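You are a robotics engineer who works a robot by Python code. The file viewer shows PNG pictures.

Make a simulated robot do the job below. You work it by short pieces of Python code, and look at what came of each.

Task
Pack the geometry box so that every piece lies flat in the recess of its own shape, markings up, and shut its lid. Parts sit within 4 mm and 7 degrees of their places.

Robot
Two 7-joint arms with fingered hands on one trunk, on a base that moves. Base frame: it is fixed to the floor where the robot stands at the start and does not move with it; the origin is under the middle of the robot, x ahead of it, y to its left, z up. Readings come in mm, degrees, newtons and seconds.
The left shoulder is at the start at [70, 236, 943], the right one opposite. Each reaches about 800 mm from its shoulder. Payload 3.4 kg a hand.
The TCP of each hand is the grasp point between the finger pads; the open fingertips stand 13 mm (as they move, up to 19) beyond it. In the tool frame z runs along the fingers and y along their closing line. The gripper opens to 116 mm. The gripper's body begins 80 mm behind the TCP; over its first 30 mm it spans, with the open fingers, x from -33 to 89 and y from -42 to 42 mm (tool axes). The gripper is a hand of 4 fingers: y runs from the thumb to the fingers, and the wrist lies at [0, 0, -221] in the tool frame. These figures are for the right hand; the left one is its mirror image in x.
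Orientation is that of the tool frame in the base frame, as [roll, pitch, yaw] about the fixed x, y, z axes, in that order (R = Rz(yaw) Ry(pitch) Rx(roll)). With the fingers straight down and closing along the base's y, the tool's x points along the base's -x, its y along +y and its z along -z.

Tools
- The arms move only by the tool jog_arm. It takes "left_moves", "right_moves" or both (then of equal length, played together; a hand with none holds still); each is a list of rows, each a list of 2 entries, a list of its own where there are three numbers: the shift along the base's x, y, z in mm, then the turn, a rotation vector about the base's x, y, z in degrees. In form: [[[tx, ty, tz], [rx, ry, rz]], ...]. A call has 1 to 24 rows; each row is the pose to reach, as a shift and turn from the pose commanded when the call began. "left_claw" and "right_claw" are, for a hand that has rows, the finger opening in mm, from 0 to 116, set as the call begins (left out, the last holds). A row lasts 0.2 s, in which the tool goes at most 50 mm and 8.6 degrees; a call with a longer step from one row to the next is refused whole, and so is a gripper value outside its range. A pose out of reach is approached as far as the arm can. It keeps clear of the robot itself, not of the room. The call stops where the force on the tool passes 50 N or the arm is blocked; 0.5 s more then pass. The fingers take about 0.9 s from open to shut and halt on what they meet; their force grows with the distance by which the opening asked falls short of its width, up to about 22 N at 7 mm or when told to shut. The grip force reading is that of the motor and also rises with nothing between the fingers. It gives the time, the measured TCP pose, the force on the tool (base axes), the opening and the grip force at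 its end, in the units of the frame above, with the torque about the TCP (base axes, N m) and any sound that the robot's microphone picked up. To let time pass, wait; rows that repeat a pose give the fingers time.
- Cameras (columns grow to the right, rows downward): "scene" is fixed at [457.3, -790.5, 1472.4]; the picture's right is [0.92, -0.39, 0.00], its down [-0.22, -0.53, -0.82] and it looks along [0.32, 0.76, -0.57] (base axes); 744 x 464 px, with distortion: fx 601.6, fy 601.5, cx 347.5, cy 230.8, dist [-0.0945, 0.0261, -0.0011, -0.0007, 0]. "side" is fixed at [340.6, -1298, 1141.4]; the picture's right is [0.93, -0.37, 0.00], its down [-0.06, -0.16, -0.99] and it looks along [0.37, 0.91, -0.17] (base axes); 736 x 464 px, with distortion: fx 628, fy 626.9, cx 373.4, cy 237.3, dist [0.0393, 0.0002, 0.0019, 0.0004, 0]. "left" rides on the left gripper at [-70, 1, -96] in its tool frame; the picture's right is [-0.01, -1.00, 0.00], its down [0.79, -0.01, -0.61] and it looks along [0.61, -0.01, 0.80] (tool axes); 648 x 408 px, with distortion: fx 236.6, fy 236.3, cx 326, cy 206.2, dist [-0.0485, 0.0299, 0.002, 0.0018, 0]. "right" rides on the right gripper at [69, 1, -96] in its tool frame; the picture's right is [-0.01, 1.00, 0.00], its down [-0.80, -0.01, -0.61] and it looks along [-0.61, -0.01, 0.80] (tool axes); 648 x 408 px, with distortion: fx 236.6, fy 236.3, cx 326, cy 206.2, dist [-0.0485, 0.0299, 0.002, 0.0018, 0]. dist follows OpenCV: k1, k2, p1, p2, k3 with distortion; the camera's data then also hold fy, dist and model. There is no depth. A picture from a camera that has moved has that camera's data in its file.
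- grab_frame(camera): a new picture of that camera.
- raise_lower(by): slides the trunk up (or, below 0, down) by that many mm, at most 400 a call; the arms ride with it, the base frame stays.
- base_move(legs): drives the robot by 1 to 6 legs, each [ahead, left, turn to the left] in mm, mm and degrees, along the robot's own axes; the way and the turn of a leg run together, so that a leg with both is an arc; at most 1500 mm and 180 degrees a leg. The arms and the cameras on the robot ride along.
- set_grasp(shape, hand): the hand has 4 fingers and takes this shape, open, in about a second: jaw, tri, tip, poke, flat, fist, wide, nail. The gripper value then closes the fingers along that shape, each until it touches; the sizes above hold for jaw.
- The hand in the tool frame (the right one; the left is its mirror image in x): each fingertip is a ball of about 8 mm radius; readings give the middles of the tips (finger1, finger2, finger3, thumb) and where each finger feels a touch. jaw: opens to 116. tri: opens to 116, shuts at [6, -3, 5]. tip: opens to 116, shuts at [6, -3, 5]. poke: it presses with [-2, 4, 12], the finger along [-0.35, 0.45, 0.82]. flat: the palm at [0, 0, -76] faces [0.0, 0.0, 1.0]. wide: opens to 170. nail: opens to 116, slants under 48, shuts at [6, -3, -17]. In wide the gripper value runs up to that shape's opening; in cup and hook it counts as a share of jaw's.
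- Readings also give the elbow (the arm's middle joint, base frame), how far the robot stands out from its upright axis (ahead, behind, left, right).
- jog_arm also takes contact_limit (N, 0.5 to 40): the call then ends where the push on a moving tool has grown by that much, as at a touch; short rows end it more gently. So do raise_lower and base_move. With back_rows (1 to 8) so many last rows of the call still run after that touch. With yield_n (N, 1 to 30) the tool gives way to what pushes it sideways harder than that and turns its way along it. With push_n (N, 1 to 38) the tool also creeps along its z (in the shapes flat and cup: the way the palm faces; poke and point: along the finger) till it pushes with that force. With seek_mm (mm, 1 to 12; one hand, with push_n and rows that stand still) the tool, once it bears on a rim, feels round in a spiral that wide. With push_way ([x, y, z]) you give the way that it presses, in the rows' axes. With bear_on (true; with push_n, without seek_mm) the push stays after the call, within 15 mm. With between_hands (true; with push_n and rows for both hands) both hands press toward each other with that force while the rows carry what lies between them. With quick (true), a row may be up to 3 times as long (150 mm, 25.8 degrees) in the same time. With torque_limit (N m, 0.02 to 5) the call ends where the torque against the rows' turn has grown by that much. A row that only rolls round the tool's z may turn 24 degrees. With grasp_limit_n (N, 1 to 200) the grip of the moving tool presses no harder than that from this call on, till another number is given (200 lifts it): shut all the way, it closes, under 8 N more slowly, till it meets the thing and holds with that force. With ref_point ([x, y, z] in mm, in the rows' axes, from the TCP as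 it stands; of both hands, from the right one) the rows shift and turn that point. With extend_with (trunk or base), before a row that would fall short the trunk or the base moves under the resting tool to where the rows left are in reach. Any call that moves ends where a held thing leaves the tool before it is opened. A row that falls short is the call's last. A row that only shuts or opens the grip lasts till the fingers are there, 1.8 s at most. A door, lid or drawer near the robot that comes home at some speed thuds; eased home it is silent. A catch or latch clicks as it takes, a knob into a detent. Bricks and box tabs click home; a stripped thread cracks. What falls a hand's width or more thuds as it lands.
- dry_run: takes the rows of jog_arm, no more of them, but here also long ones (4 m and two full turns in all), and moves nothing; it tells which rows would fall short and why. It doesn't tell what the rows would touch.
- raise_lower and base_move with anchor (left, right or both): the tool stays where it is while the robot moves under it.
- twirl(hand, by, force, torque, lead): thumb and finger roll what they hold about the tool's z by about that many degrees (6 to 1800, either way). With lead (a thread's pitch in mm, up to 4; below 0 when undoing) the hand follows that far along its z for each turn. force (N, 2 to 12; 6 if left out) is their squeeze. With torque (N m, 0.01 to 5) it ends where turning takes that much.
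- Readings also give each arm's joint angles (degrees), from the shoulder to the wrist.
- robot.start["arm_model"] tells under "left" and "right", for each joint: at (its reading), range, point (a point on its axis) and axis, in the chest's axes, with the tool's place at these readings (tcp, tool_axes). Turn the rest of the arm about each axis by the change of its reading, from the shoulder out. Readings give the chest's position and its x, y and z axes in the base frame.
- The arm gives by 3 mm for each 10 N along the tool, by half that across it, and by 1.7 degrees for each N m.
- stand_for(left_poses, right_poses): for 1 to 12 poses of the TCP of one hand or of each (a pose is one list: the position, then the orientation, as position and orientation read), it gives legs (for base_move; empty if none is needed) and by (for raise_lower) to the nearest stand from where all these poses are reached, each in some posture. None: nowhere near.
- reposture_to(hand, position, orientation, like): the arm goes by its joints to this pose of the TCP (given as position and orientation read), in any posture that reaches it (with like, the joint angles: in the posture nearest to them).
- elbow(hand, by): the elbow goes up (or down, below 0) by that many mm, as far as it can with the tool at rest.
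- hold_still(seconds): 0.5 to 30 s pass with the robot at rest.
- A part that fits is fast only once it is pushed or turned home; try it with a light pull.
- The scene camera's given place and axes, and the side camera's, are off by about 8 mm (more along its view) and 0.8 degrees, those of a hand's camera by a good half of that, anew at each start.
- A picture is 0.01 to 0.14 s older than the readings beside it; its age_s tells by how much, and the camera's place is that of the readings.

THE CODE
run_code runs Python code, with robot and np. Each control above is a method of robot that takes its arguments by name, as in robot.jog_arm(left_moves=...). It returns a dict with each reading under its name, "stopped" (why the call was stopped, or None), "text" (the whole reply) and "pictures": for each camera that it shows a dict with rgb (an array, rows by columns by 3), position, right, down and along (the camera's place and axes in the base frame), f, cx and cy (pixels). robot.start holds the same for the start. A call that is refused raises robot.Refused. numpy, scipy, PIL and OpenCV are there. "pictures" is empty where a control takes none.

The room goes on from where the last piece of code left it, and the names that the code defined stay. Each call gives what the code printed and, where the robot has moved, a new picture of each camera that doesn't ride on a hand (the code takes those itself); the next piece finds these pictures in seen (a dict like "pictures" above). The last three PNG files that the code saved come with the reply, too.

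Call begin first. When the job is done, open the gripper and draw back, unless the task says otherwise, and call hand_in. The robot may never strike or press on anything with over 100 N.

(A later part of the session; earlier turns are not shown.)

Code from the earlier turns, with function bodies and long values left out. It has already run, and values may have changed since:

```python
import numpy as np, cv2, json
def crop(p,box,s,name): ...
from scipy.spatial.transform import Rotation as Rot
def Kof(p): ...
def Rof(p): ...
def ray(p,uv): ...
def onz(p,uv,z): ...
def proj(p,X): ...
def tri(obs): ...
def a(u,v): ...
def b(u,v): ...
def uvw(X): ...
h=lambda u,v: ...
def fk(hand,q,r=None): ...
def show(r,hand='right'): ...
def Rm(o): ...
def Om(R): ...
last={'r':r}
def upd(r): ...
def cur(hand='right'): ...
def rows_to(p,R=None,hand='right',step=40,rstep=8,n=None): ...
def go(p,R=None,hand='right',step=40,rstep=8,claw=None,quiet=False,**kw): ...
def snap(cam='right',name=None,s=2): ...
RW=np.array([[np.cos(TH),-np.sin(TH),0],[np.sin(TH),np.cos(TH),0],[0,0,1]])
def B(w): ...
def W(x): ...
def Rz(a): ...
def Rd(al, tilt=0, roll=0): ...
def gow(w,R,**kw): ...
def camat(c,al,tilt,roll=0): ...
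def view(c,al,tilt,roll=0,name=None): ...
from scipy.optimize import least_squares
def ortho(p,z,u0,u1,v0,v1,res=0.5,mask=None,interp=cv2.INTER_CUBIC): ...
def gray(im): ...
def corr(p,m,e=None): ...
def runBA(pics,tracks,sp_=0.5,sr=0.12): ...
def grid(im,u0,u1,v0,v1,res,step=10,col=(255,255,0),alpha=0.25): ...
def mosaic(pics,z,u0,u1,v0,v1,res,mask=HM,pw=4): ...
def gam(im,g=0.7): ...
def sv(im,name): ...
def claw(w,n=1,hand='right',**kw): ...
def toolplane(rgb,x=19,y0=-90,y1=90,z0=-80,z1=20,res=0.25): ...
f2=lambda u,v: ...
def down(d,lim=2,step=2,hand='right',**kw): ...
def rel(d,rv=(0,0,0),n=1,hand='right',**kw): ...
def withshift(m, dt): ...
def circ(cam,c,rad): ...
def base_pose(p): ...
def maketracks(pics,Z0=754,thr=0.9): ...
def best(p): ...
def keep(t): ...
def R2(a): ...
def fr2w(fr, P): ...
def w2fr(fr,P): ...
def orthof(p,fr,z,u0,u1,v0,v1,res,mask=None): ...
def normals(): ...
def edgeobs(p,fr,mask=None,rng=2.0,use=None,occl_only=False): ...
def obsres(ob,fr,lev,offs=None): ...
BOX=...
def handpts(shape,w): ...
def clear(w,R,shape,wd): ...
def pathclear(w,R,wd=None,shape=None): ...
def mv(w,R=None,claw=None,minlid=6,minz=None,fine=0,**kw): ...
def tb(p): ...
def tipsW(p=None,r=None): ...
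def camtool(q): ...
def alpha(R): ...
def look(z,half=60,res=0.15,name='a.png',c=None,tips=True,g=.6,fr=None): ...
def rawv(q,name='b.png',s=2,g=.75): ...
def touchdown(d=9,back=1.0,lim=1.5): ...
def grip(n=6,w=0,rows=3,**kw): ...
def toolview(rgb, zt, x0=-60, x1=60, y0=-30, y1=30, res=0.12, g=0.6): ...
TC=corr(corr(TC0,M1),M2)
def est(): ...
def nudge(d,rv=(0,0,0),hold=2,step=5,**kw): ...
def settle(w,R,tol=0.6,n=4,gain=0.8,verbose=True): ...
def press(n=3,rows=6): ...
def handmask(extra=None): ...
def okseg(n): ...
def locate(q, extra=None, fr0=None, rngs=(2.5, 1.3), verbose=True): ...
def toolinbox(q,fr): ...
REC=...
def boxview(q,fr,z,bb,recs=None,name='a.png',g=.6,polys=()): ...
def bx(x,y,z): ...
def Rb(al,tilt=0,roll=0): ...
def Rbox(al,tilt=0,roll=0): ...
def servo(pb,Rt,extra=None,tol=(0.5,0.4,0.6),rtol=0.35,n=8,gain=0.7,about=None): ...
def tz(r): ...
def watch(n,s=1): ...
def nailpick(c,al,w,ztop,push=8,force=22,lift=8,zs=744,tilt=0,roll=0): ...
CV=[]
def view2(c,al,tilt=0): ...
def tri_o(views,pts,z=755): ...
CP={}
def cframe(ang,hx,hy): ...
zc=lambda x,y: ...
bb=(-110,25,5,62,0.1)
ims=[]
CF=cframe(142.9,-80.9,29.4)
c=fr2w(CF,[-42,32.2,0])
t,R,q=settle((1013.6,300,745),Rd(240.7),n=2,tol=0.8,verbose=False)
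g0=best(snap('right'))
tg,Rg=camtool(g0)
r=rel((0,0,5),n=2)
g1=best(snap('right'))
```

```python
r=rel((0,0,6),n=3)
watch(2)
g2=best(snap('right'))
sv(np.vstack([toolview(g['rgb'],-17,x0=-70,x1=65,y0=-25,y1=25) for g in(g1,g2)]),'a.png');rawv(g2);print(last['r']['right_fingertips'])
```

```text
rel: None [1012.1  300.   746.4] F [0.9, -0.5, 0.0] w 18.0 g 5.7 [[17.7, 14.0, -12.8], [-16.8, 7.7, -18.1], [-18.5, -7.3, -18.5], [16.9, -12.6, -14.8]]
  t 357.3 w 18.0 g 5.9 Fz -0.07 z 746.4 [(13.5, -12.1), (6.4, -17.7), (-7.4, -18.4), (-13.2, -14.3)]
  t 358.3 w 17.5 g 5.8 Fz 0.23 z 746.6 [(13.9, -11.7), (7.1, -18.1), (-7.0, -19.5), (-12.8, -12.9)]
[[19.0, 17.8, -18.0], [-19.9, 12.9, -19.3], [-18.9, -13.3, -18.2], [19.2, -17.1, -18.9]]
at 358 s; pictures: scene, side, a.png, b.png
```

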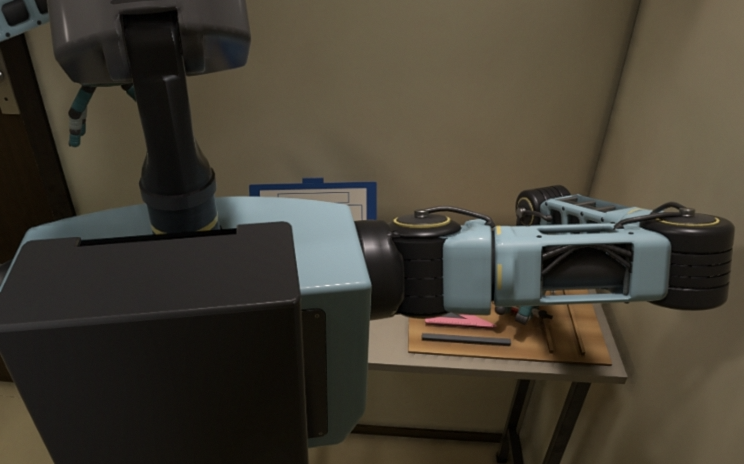

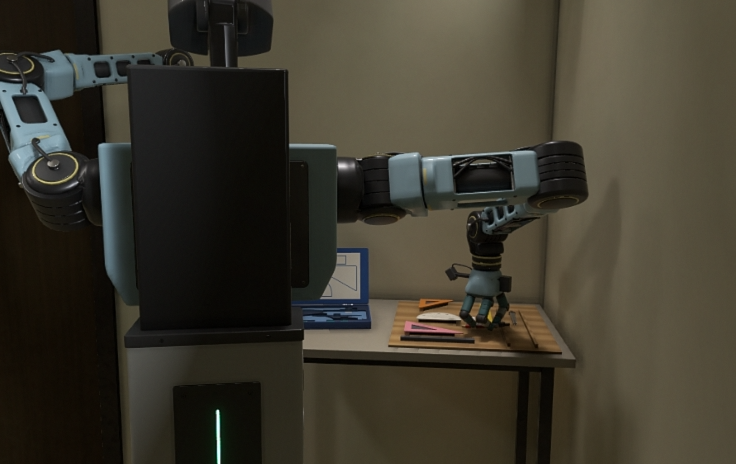

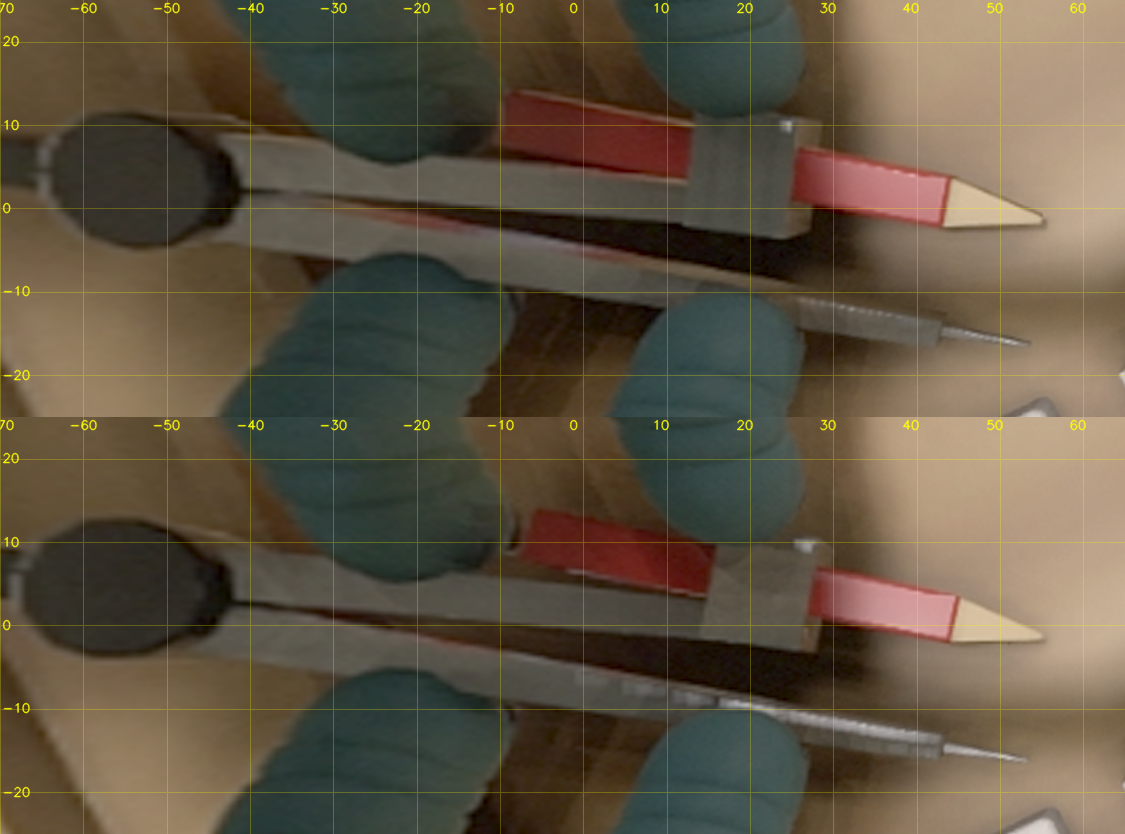

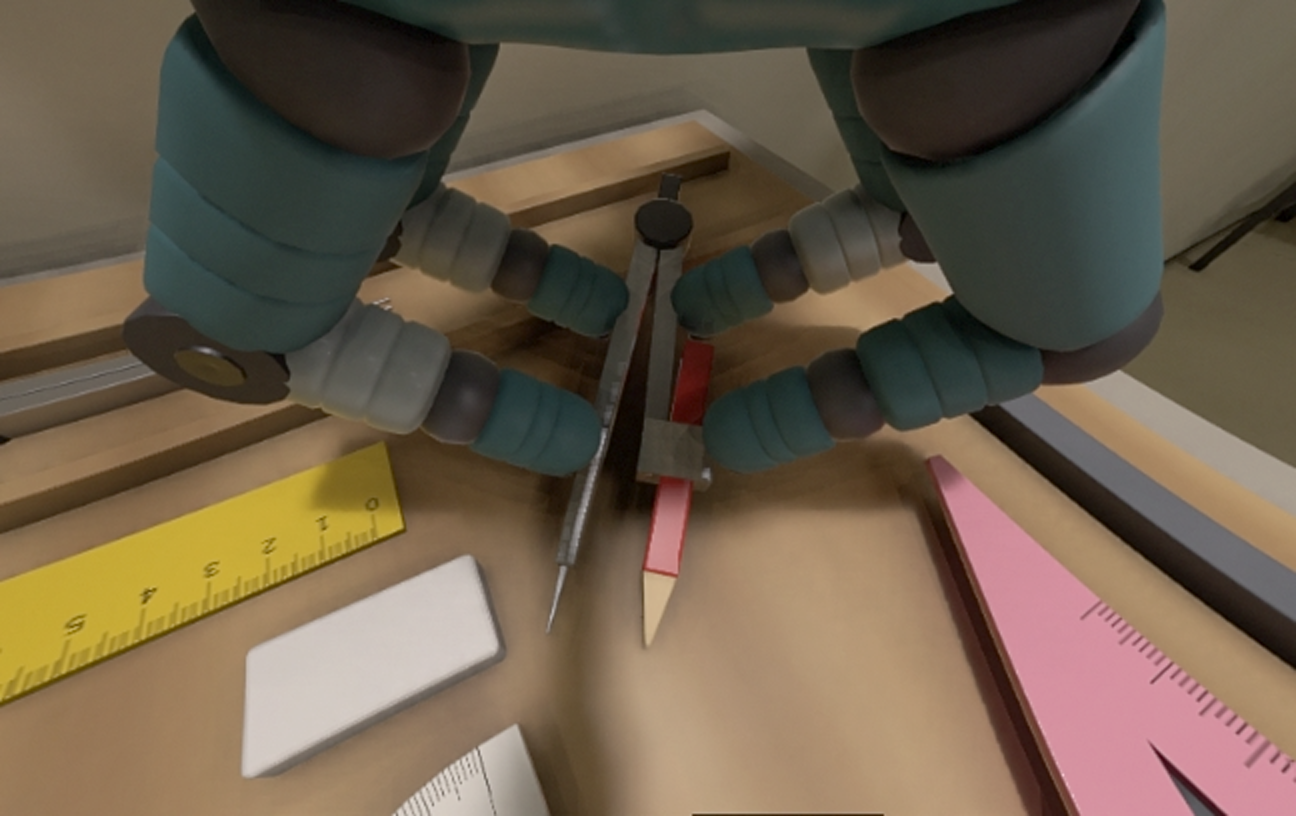

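```python
mv((1014,300,758),Rd(240.7,8),step=6,rstep=4)
mv((1059,300,757),Rd(263,9),step=12,rstep=6)
print(tz(last['r']))
t,R,q=settle((1059.5,300,748),Rd(263,9),n=1,tol=0.8)
r=down(8,1.5,1);print(tz(r))
t,R,q1=est();rawv(q1,'c.png')
r=claw(32,3)
nudge((0,0,20),step=5)
q=look(759.5,half=65);rawv(q)
```

```text
at [1016.9  301.8  759.2] err [2.9 1.8 1.2] rot [-0.   0.1  0. ] clr [210.  63. 756.] elb u 1087 q7 -138 F [-0.2, 0.1, 0.2] w 18.2
at [1056.4  298.5  757.8] err [-2.6 -1.5  0.8] rot [-0.1  0.  -0.1] clr [234.  11. 763.] elb u 1087 q7 -171 F [0.4, -0.1, -0.1] w 18.2
[None, (6.4, -17.6), (-7.0, -17.6), None]
  settle [1057.1  298.7  756.8] e [ 2.4  1.3 -8.8] er [0.1 0.  0.1]
  settle [1060.2  299.2  749. ] e [-0.7  0.8 -1. ] er [0.1 0.1 0.1]
down: stopped in row 6 (right hand): the force on the tool changed by as much as was asked; the commanded pose now lies on the row's line, as far along as the tool got [1059.3  300.5  745.2] F [-0.4, -0.6, 0.8] T [-0.03, 0.02, 0.0] w 18.4
[None, (7.2, -16.6), (-7.2, -18.5), (-13.8, -12.0)]
tool by camera [1058.6  300.   763.7] alpha -97.18
at 366 s; pictures: scene, side, c.png, a.png, b.png
```

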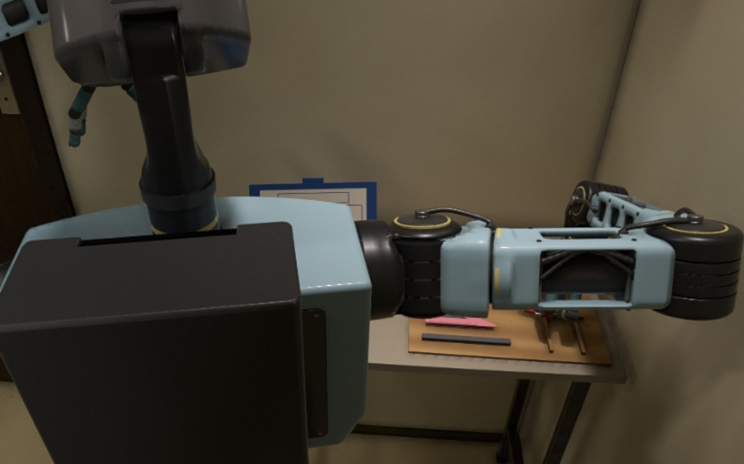

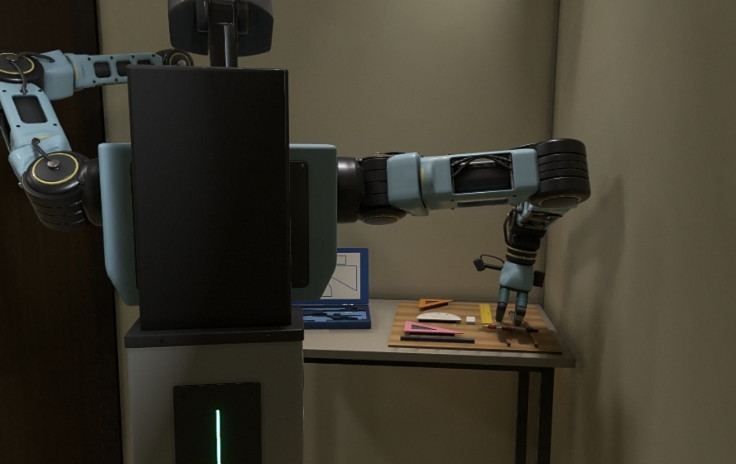

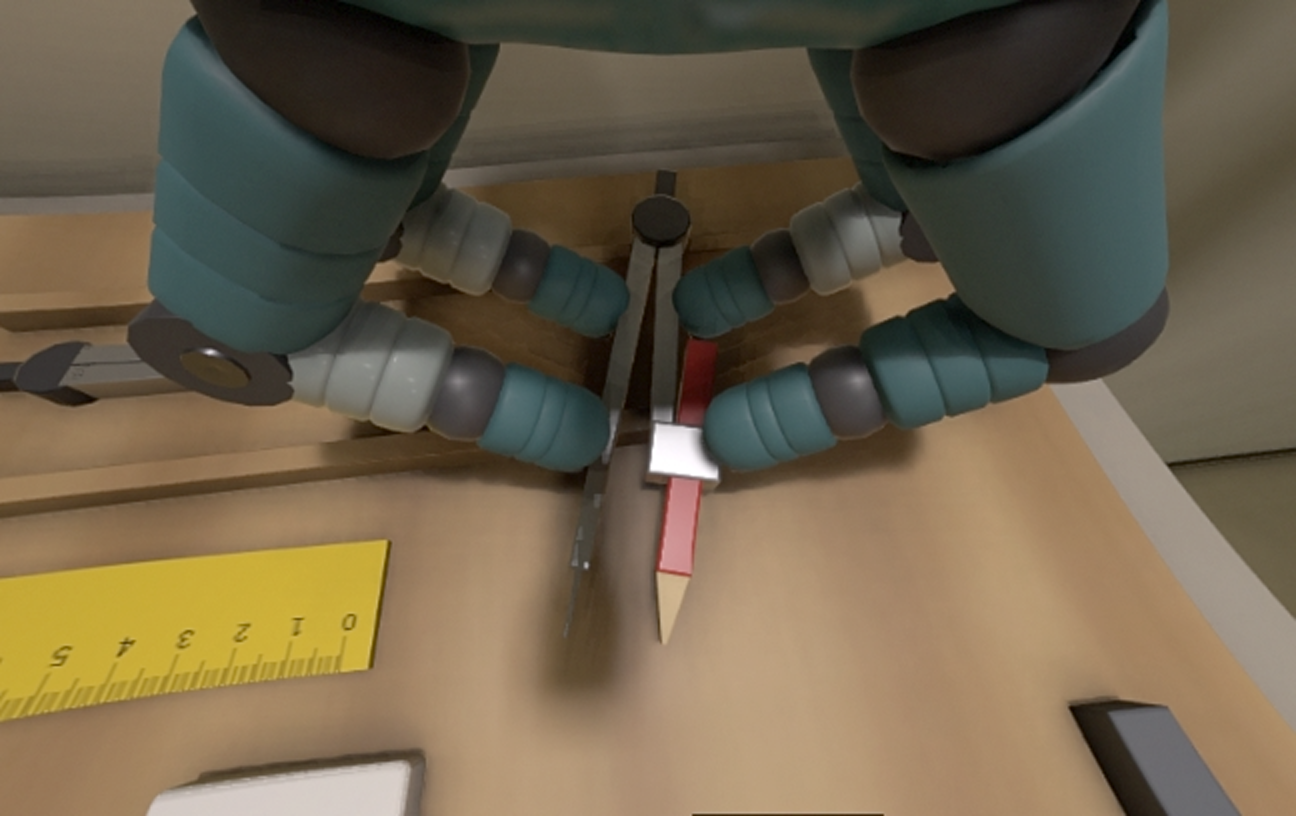

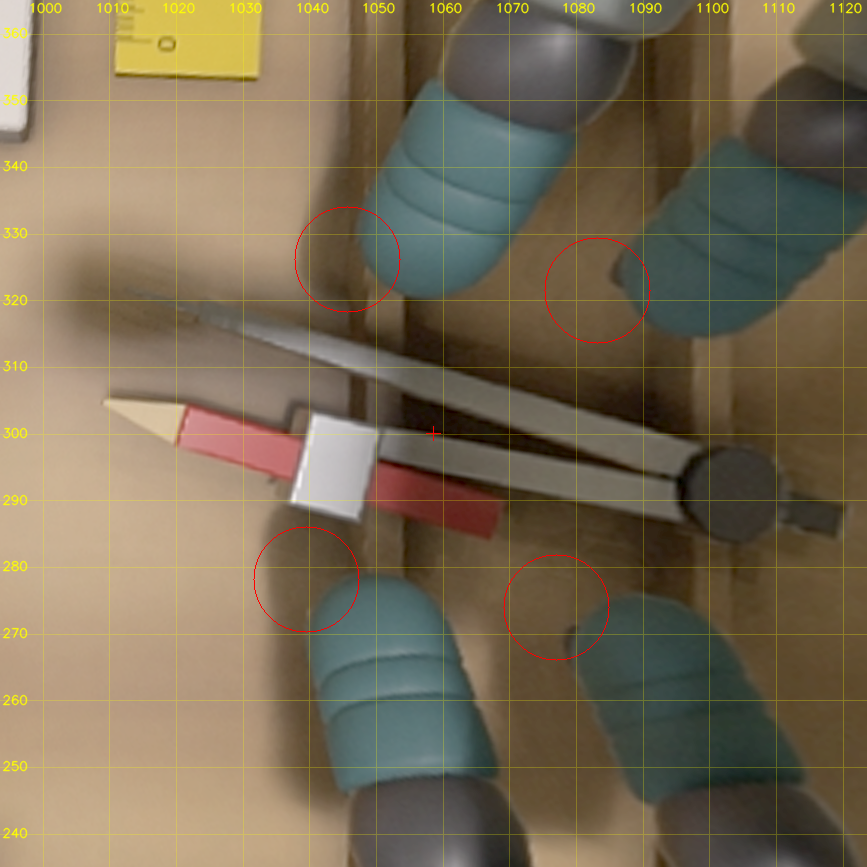

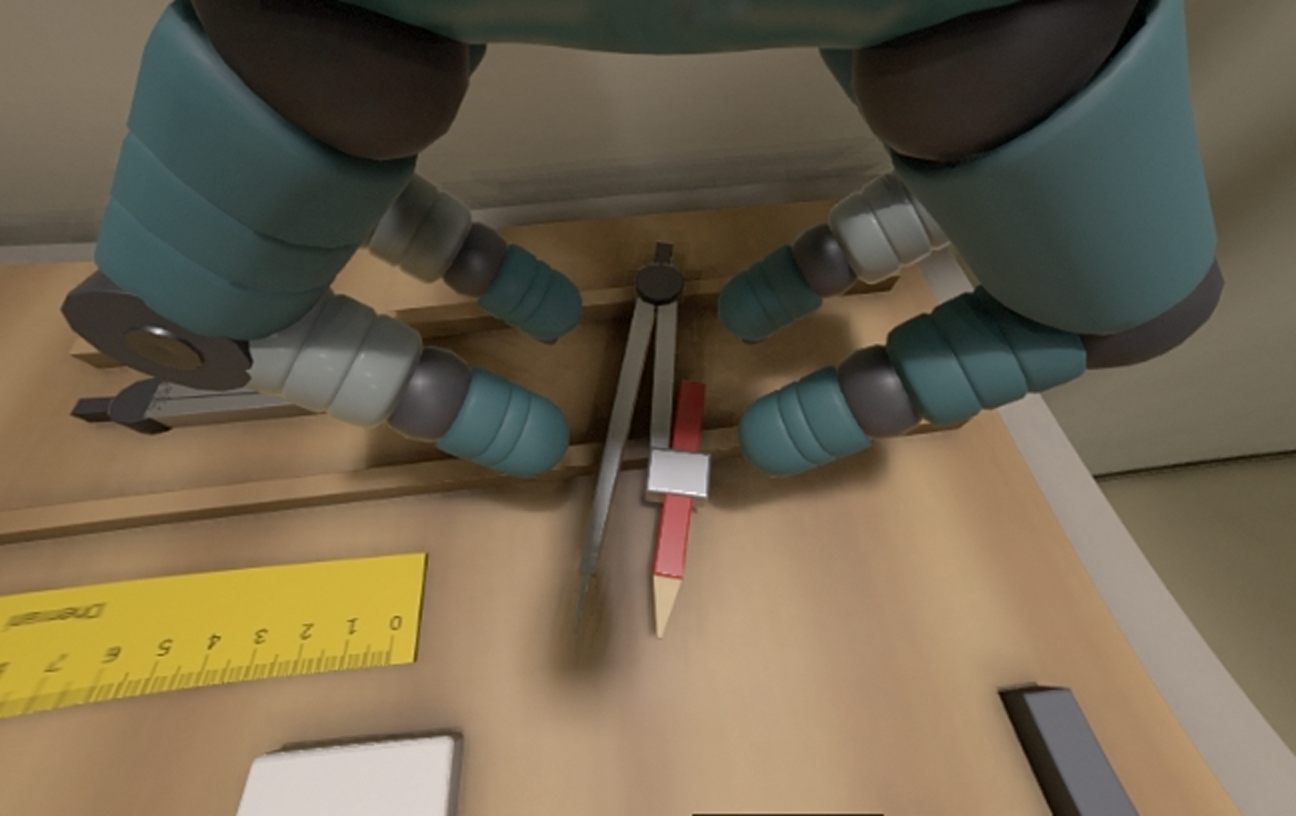

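```python
mv((1050,300,815),Rd(262))
upd(robot.set_grasp(shape='jaw',hand='right'))
claw(33,3)
t,R,q=settle((1059.5,298.5,790),Rd(264.5),n=3,tol=0.8,verbose=False);print(t,last['r']['right_joint angles'])
def fitview(q,fr,z,bb,polys,name='a.png',g=.6):
    im=grid(gam(orthof(q,fr,z,*bb),g),*bb,alpha=.15)
    for P in polys:
        P=np.array(P);pts=np.c_[(P[:,0]-bb[0])/bb[4],(bb[3]-P[:,1])/bb[4]];cv2.polylines(im,[np.round(pts*16).astype(np.int32)],True,(255,40,40),1,cv2.LINE_AA,4)
    if name: sv(im,name)
    return im
def frame_from(pw,pl,ang): o=np.array(pw)-R2(ang)@np.array(pl);return np.array([o[0],o[1],ang])
CF=frame_from((1101.8,292.8),(-80.9,29.4),166.6)
fitview(q,CF,760,(-110,25,0,70,0.1),[REC['compass']]);
q=look(760,half=65,name='b.png')
```

```text
at [1051.   301.   816.7] err [1.  1.  1.7] rot [0.2 0.2 0.2] clr [266.  11. 769.] elb u 1086 q7 -160 F [-0.3, 0.6, 0.5] w 32.1
[1059.1  298.6  790. ] [66.0, 115.1, -82.9, 112.5, -86.2, 72.1, -163.2]
tool by camera [1059.1  298.6  790. ] alpha -95.62
at 372 s; pictures: scene, side, a.png, b.png
```

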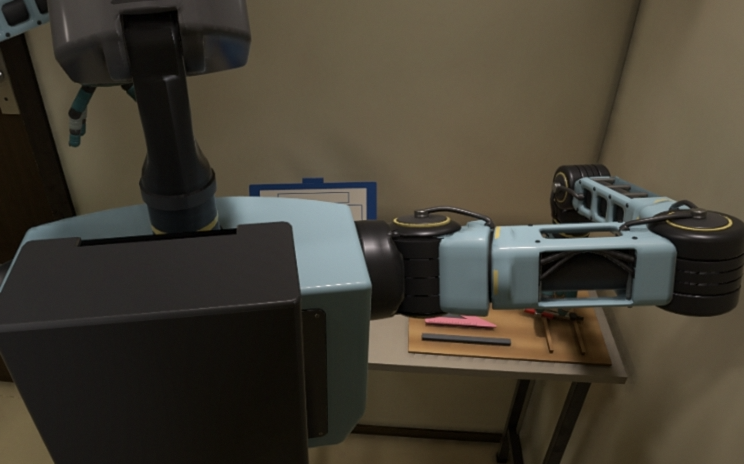

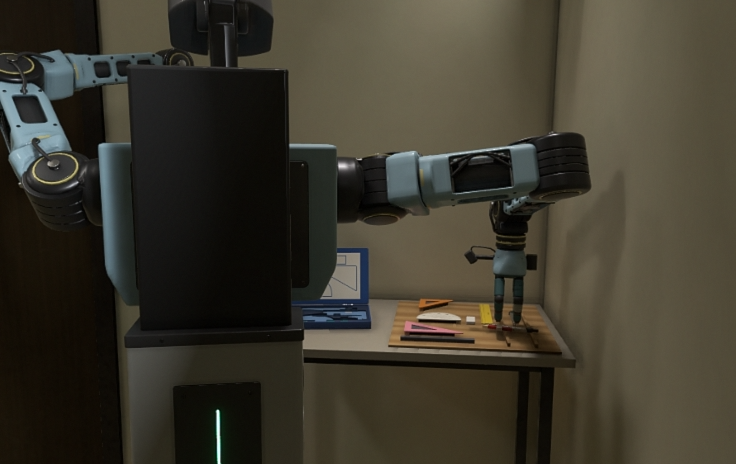

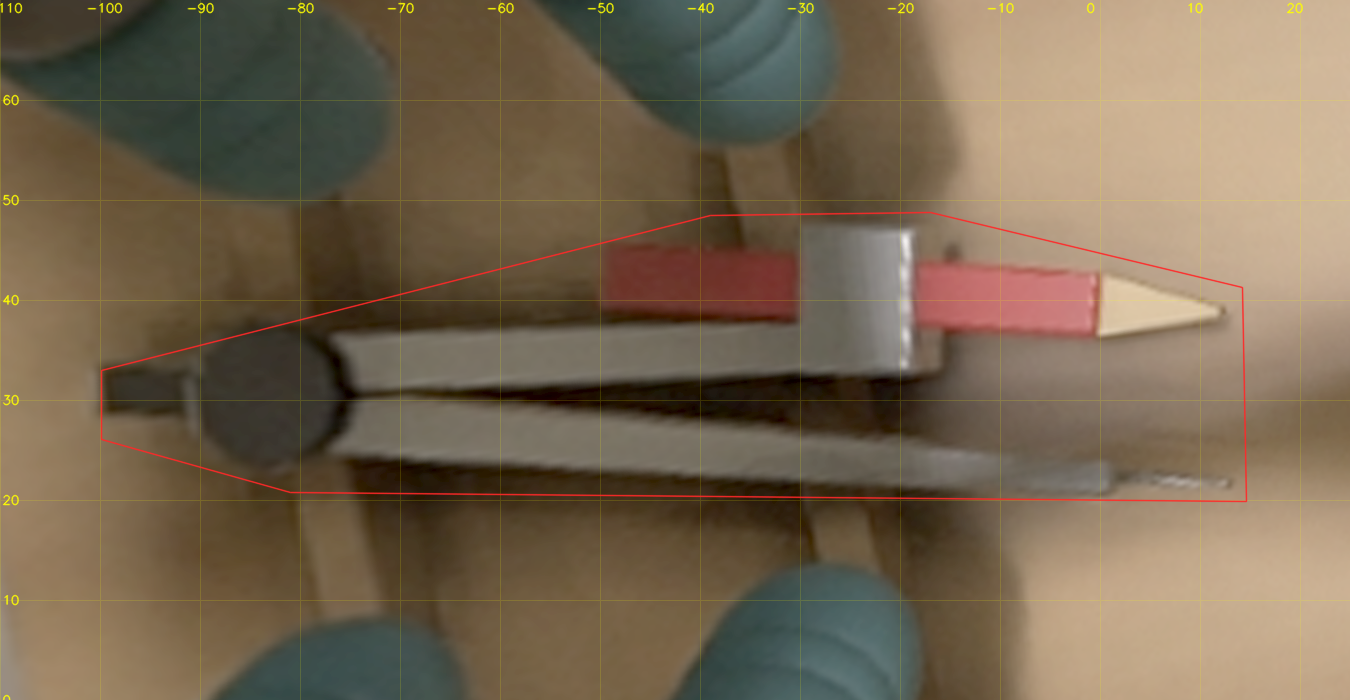

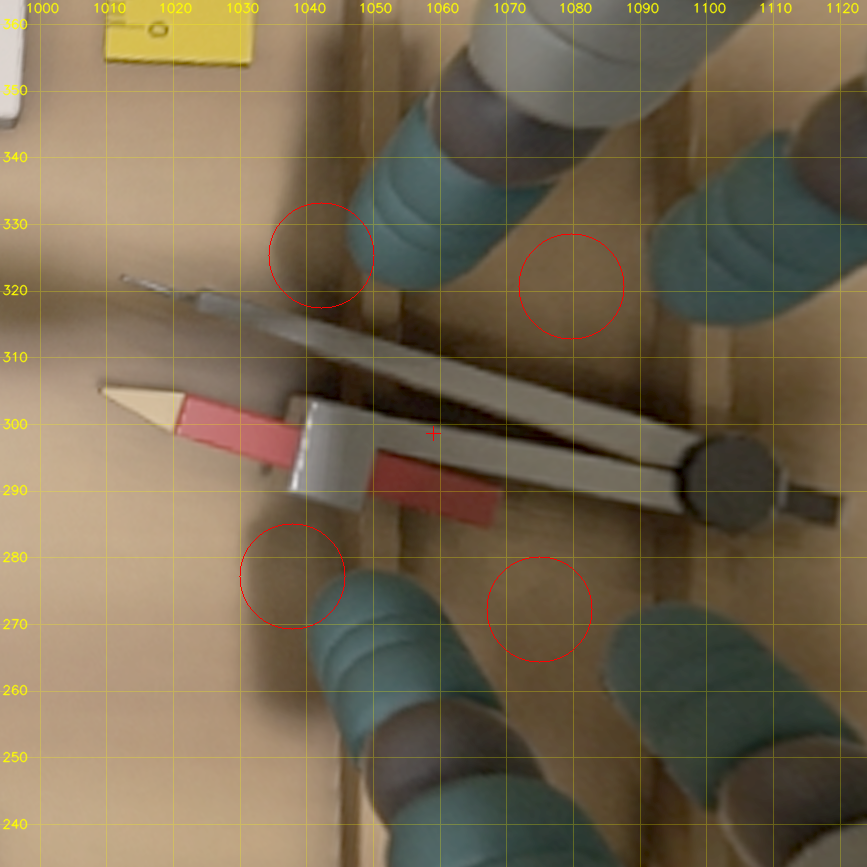

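```python
t,R,q=settle((1060,299.3,772),Rd(264.5),n=3,tol=0.7,verbose=False);print(t)
r=down(t[2]-762.3,1.5,1);print(tz(r))
t,R,q=est();print(t)
r=grip(5,0,4)
g0=best(snap('right'));tg,Rg=camtool(g0);print('tool',tg,alpha(Rg))
r=rel((0,0,4),n=2)
watch(3)
g1=best(snap('right'))
sv(np.vstack([toolview(g['rgb'],tg[2]-761,x0=-70,x1=65,y0=-25,y1=25) for g in(g0,g1)]),'a.png');rawv(g1)
```

```text
[1061.3  299.4  773.1]
down: None [1061.   298.9  763.1] F [-0.6, 0.5, 0.0] T [-0.01, -0.03, 0.0] w 33.6
None
[1060.5  298.4  763.2]
grip None w 20.2 g 4.9 F [0.1, -0.2, 0.5] [1060.7  297.4  762.7] 
 tips [[19.0, 18.9, 3.1], [-19.3, 12.4, 3.5], [-18.9, -11.9, 3.5], [19.2, -18.5, 4.1]] 
 touch [[18.9, 12.9, 4.3], [-18.4, 7.9, 3.9], [-19.1, -6.0, 4.2], [18.4, -13.1, 4.5]]
tool [1060.8  298.1  762.5] -95.52735498155369
rel: None [1059.9  298.5  765.9] F [0.3, -0.5, -0.7] w 20.1 g 4.7 [[19.7, 12.9, 3.6], [-18.0, 8.8, 4.0], [-19.0, -5.6, 3.5], [17.8, -13.0, 3.9]]
  t 381.0 w 20.1 g 4.6 Fz -0.35 z 766.0 [(13.3, 4.8), (7.4, 4.1), (-5.9, 4.1), (-13.3, 3.9)]
  t 382.0 w 20.1 g 5.2 Fz -0.22 z 766.0 [(12.9, 5.1), (8.2, 3.8), (-6.6, 4.1), (-13.1, 4.0)]
  t 383.0 w 20.1 g 5.2 Fz -0.21 z 766.0 [(13.3, 4.9), (7.3, 3.7), (-5.9, 3.8), (-12.8, 3.6)]
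at 383 s; pictures: scene, side, a.png, b.png
```

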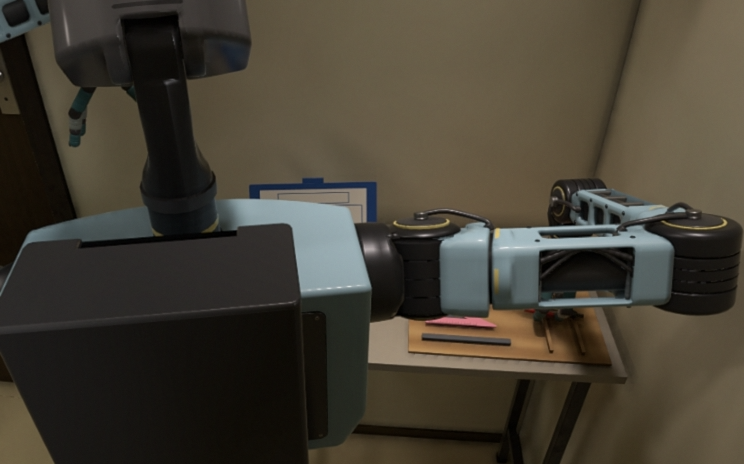

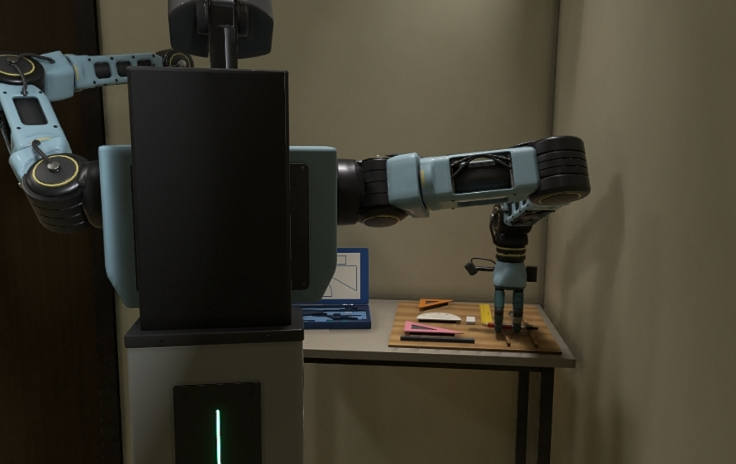

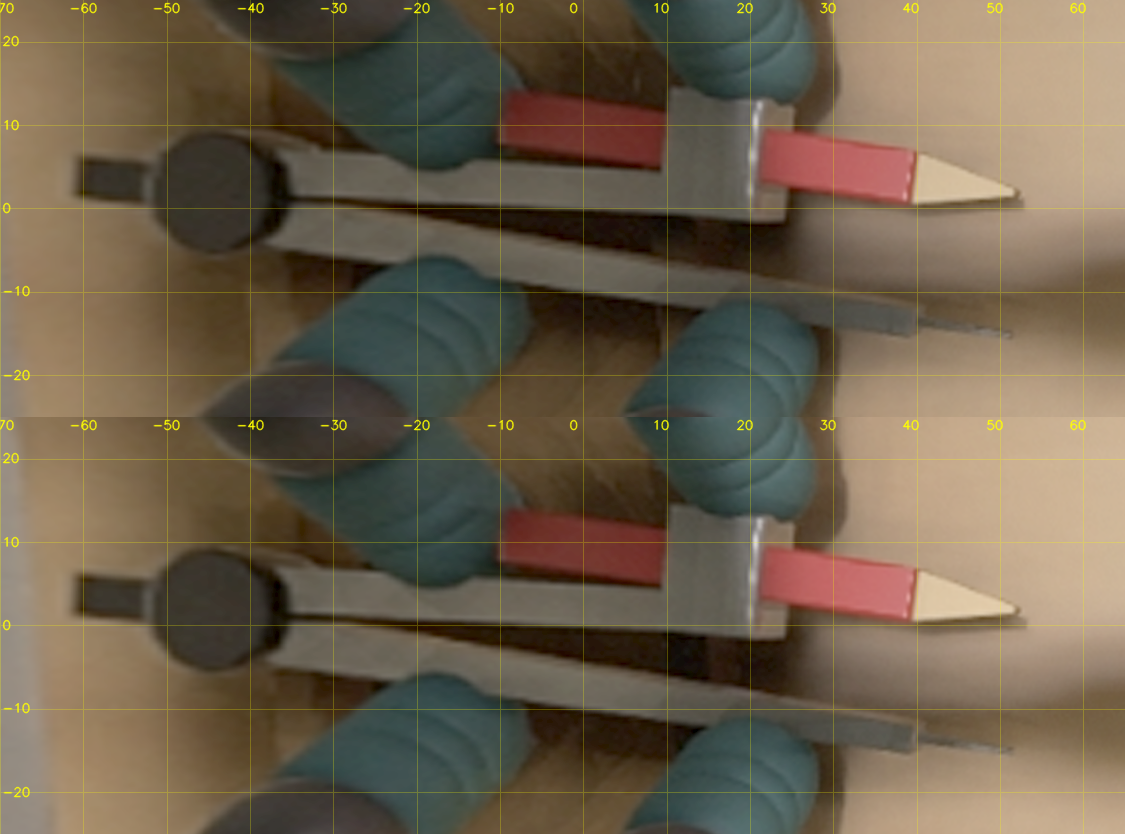

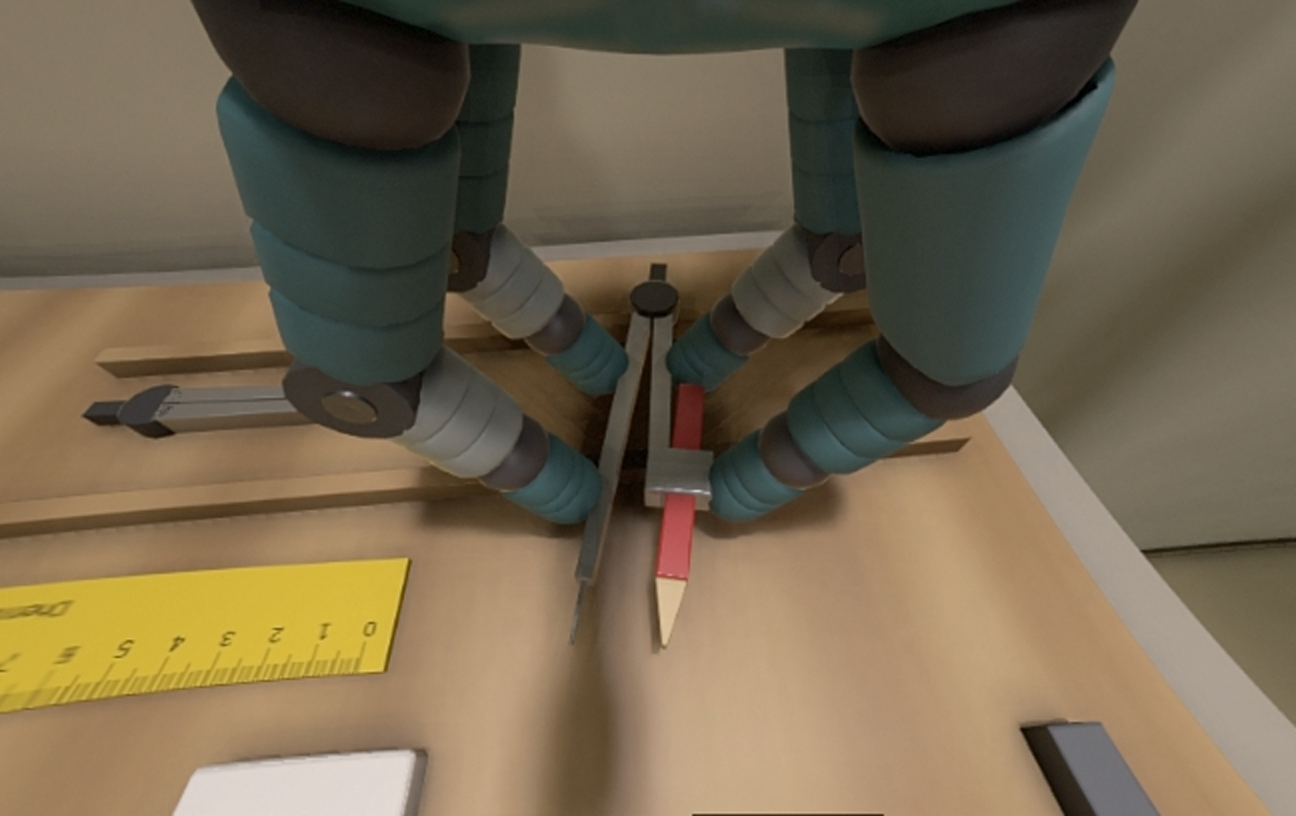

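```python
def inhand(model,app,zt,zmid,sz=1.0,sr=1.0):
    # model: points in the piece frame (x,y as in the box; z up from the mid-plane); app: as read in toolview at plane zt (x, y_up)
    model=np.array(model,float);app=np.array(app,float);px=proj(TC,np.c_[app[:,0],-app[:,1],np.full(len(app),zt)]);F=np.diag([1,-1,-1.])
    a0=np.degrees(np.arctan2(*(app[1]-app[0])[::-1])-np.arctan2(*(model[1,:2]-model[0,:2])[::-1]));t0=app[0]-R2(a0)@model[0,:2]
    def T(x): return F@Rot.from_euler('xyz',x[3:],degrees=True).as_matrix(),F@x[:3]
    def f(x):
        R_,t_=T(x);return np.r_[((proj(TC,model@R_.T+t_)-px)/0.6).ravel(),((model.mean(0)*[1,1,0]@R_.T+t_)[2]-zmid)/sz,x[3:5]/sr]
    so=least_squares(f,np.r_[t0,-zmid,0,0,a0]);R_,t_=T(so.x);print('piece in tool',so.x.round(2).tolist(),'res px',(so.fun[:-3]*.6).round(1).tolist());return R_,t_
model=[(-80.9,29.4,3.6),(13.6,22.0,0),(-98.7,29.6,2.7),(12.6,39.6,0),(-27.8,47.3,3.6),(-17.5,47.1,3.6),(1.5,22.8,3)]
app=[(-44.2,2.0),(51.5,-15.1),(-61,3.6),(52.2,2.0),(10.7,14.4),(21.3,13.2),(39.7,-13.7)]
Rp,tp=inhand(model,app,tg[2]-761,4.2)
def toolfor(Rp,tp,centre,zc,roll=0,pitch=0,d=(0,0)):
    # tool pose (box frame) that puts the piece's point 'centre' at its own x,y and height zc, piece turned by roll about x / pitch about y
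    Q=Rot.from_euler('xy',[roll,pitch],degrees=True).as_matrix();Rt=Q@Rp.T;c=np.r_[centre,0.]
    return np.r_[np.array(centre)+d,zc]-Rt@(Rp@c+tp),Rt
def Rbase(Rt): return RW@Rz(BOX[2])@Rt
for roll in(0,4,7,10):
    pb,Rt=toolfor(Rp,tp,(-42,32),769.5,roll)
    tips=pb+np.array(last['r']['right_fingertips'])@Rt.T
    print(roll,pb,[round(clear(bx(*pb),Rbase(Rt),'jaw',w)[0],1) for w in(26,33)],tips.round(1).tolist())
```

```text
piece in tool [35.48, -35.88, -4.1, 1.82, 0.04, -5.9] res px [0.6, 0.1, 0.1, -0.3, -0.1, 0.1, -0.4, -0.3, 0.1, -0.9, 0.3, -0.8, -0.4, 1.9]
0 [-39.   32.2 772.6] [np.float64(-2.2), np.float64(-4.0)] [[-17.7, 13.7, 768.0], [-56.9, 17.7, 769.5], [-59.0, 41.9, 768.7], [-21.8, 52.4, 767.8]]
4 [-39.   31.9 772.6] [np.float64(2.0), np.float64(0.3)] [[-17.7, 13.8, 766.7], [-56.9, 17.8, 768.5], [-59.0, 42.0, 769.4], [-21.8, 52.5, 769.2]]
7 [-39.   31.8 772.6] [np.float64(5.2), np.float64(3.6)] [[-17.7, 14.0, 765.7], [-56.9, 17.8, 767.8], [-59.0, 42.0, 769.9], [-21.8, 52.4, 770.3]]
10 [-39.   31.6 772.5] [np.float64(8.5), np.float64(5.8)] [[-17.7, 14.2, 764.8], [-56.9, 18.0, 767.0], [-59.0, 41.9, 770.5], [-21.8, 52.4, 771.4]]
at 383 s; pictures: none, as the robot has not moved
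```

```python
mv((1058,298,795),Rd(264.5),step=10)
mv((960,320,800),Rd(190),step=20,rstep=6)
mv((850,320,800),Rd(105),step=20,rstep=6)
pb,Rt=toolfor(Rp,tp,(-42,32),771.5,6);print(pb)
mv(bx(pb[0],-10,795),Rbase(Rt),step=22)
mv(bx(pb[0],20,783),Rbase(Rt),step=10)
EX=[(x,y,z) for x in(-66,57) for y in(-18,19) for z in(0,8)]
q,fr,p_,R_=servo(pb+[0,-3,4],Rt,EX,tol=(1,1,1),n=2)
print(tz(last['r']),last['r']['right_ft_force'])
sv(np.vstack([toolview(g['rgb'],tg[2]-761,x0=-70,x1=65,y0=-25,y1=25) for g in(g1,q)]),'a.png');rawv(q)
```

```text
at [1056.8  298.6  794.9] err [-1.2  0.6 -0.1] rot [ 0.2 -0.2  0. ] clr [263.  34. 753.] elb u 1085 q7 -163 F [-1.0, 0.0, -0.3] w 20.1
at [961.9 319.7 801.3] err [ 1.9 -0.3  1.3] rot [-0.1 -0.2  0.4] clr [195.  38. 782.] elb u 1090 q7 -70 F [0.2, -0.5, -0.5] w 19.9
at [849.6 319.4 798.6] err [-0.4 -0.6 -1.4] rot [ 0.1 -0.2 -0.1] clr [116. 138. 787.] elb u 1074 q7 39 F [-0.4, 0.3, -0.2] w 20.0
[-39.   31.8 774.6]
at [608.7 343.6 795.4] err [-2.   1.3  0.4] rot [-0.  -0.  -0.4] clr [ 53. 158. 781.] elb u 910 q7 71 F [0.5, -0.5, 1.0] w 20.0
at [608.1 369.7 783.1] err [ 1.8 -2.3  0.1] rot [0.3 0.1 0.1] clr [ 21. 128. 769.] elb u 905 q7 67 F [-0.1, 0.6, 0.1] w 20.0
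  box seen at [647.81, 356.98, 8.19] n 19 inl 18 e [-0.01, -0.01, 0.01] sd [0.26, 0.23, 0.16]
  servo [-38.1  18.4 782.5] e [-0.83, 10.43, -3.98] er [-0.37, -0.02, -0.14] F [-0.1, 0.6, 0.1]
  servo [-38.2  29.3 779. ] e [-0.78, -0.49, -0.4] er [0.15, 0.03, -0.1] F [-1.0, -0.9, -0.7]
[(13.2, 4.1), (7.1, 3.4), (-5.8, 4.1), (-13.8, 3.8)] [-1.0, -0.9, -0.7]
at 397 s; pictures: scene, side, a.png, b.png
```

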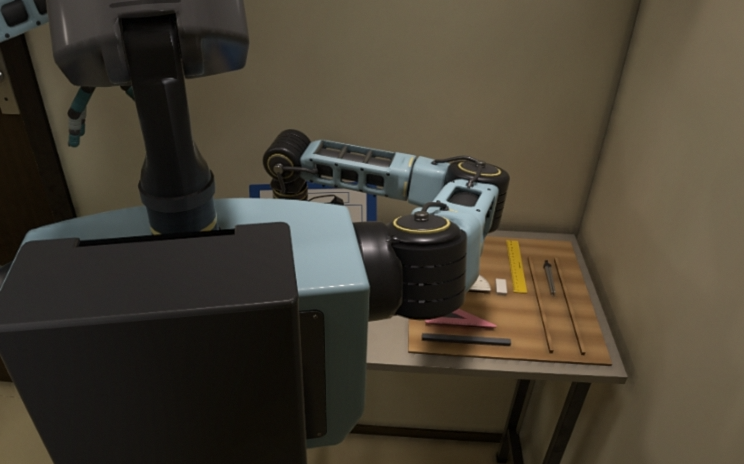

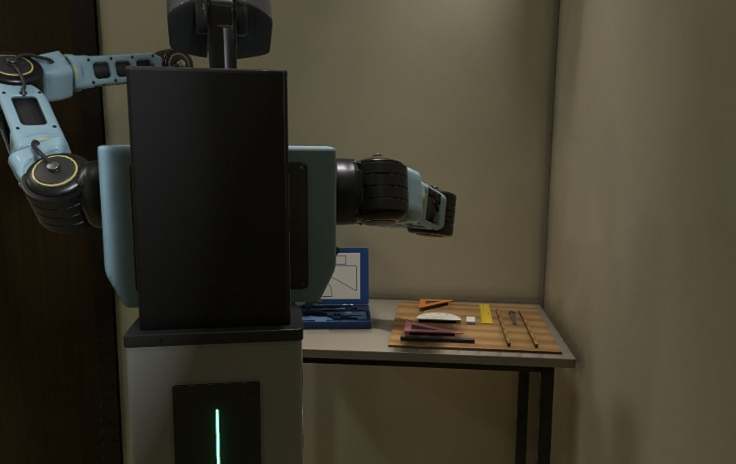

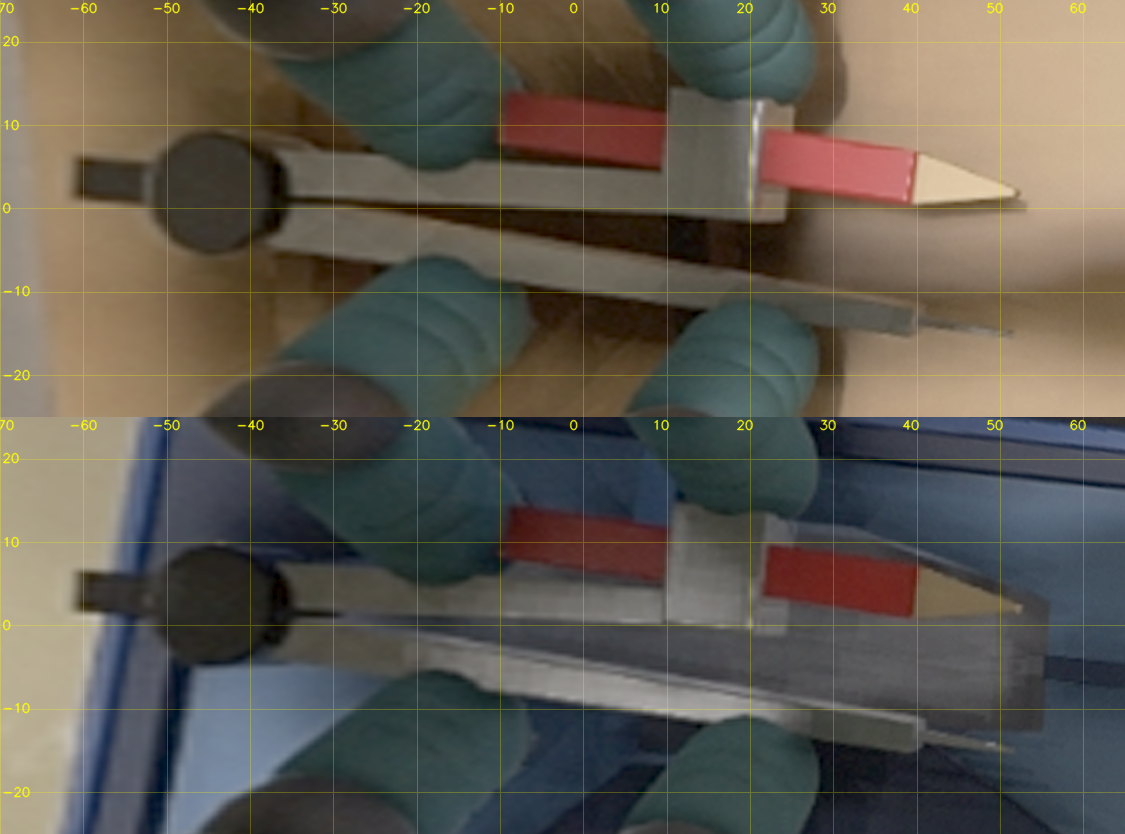

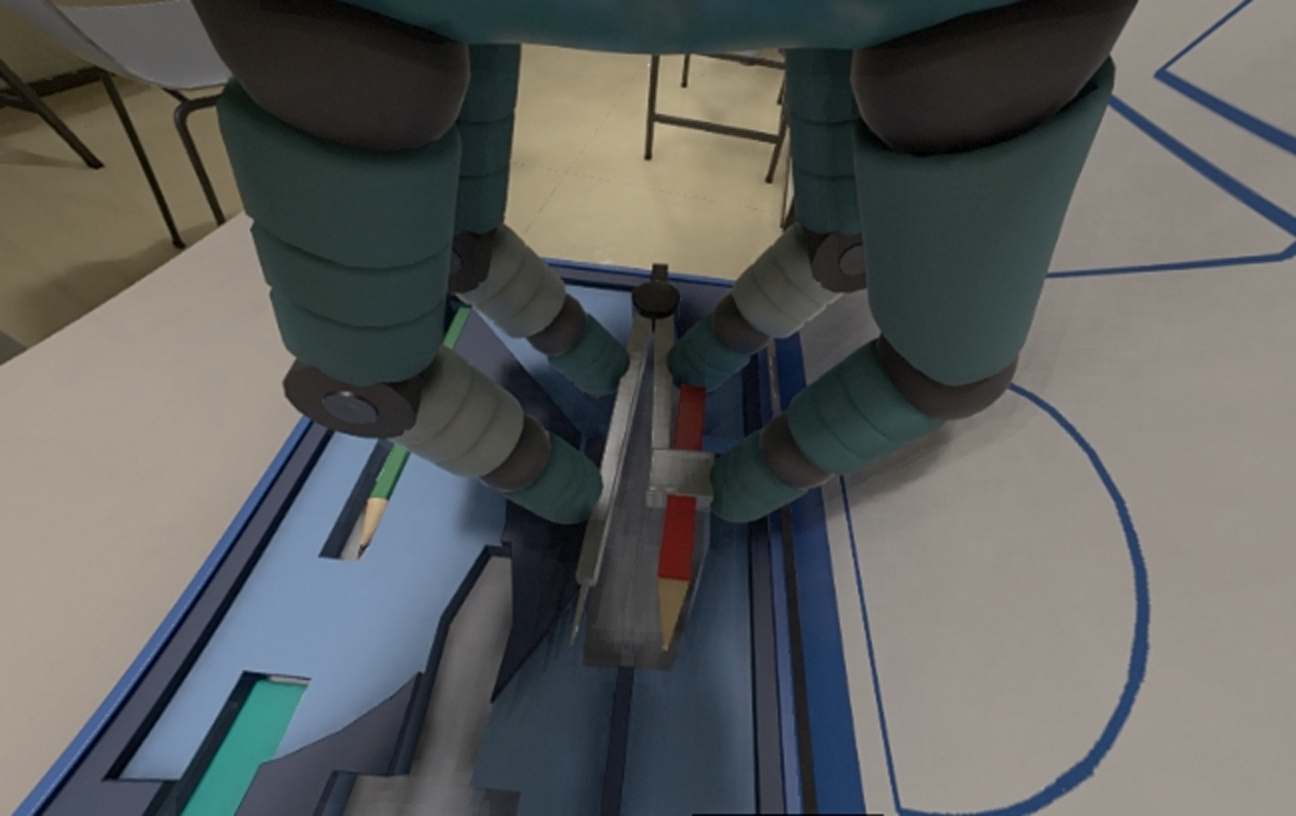

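```python
pb,Rt=toolfor(Rp,tp,(-42,32),771.3,6,d=(-0.15,-0.3))
q,fr,p_,R_=servo(pb,Rt,EX,tol=(.45,.4,.7),rtol=.3,n=10)
r=upd(robot.hold_still(seconds=.5));print(r['right_mean force'],tz(r))
def pieceplane(p_,R_,Rp,tp,dz):
    Q=R_@Rp;o=p_+R_@tp+Q@np.array([0,0,dz]);n=Q[:,2]
    return lambda x,y:o[2]-(n[0]*(x-o[0])+n[1]*(y-o[1]))/n[2]
boxview(q,fr,pieceplane(p_,R_,Rp,tp,3.2),(-110,25,5,62,0.1),['compass'],name='a.png');
```

```text
box seen at [647.71, 357.66, 8.2] n 25 inl 21 e [-0.59, 0.02, 0.02] sd [0.25, 0.23, 0.14]
  servo [-38.2  29.3 779. ] e [-0.93, 2.21, -4.6] er [0.15, 0.03, -0.1] F [-1.0, -0.9, -0.7]
  servo [-39.3  31.3 774.8] e [0.2, 0.27, -0.48] er [0.15, 0.02, -0.16] F [0.0, -0.1, -0.4]
[-0.04, -0.47, -0.11] [(13.0, 4.6), (7.2, 4.0), (-6.2, 4.4), (-14.3, 4.0)]
at 398 s; pictures: scene, side, a.png
```

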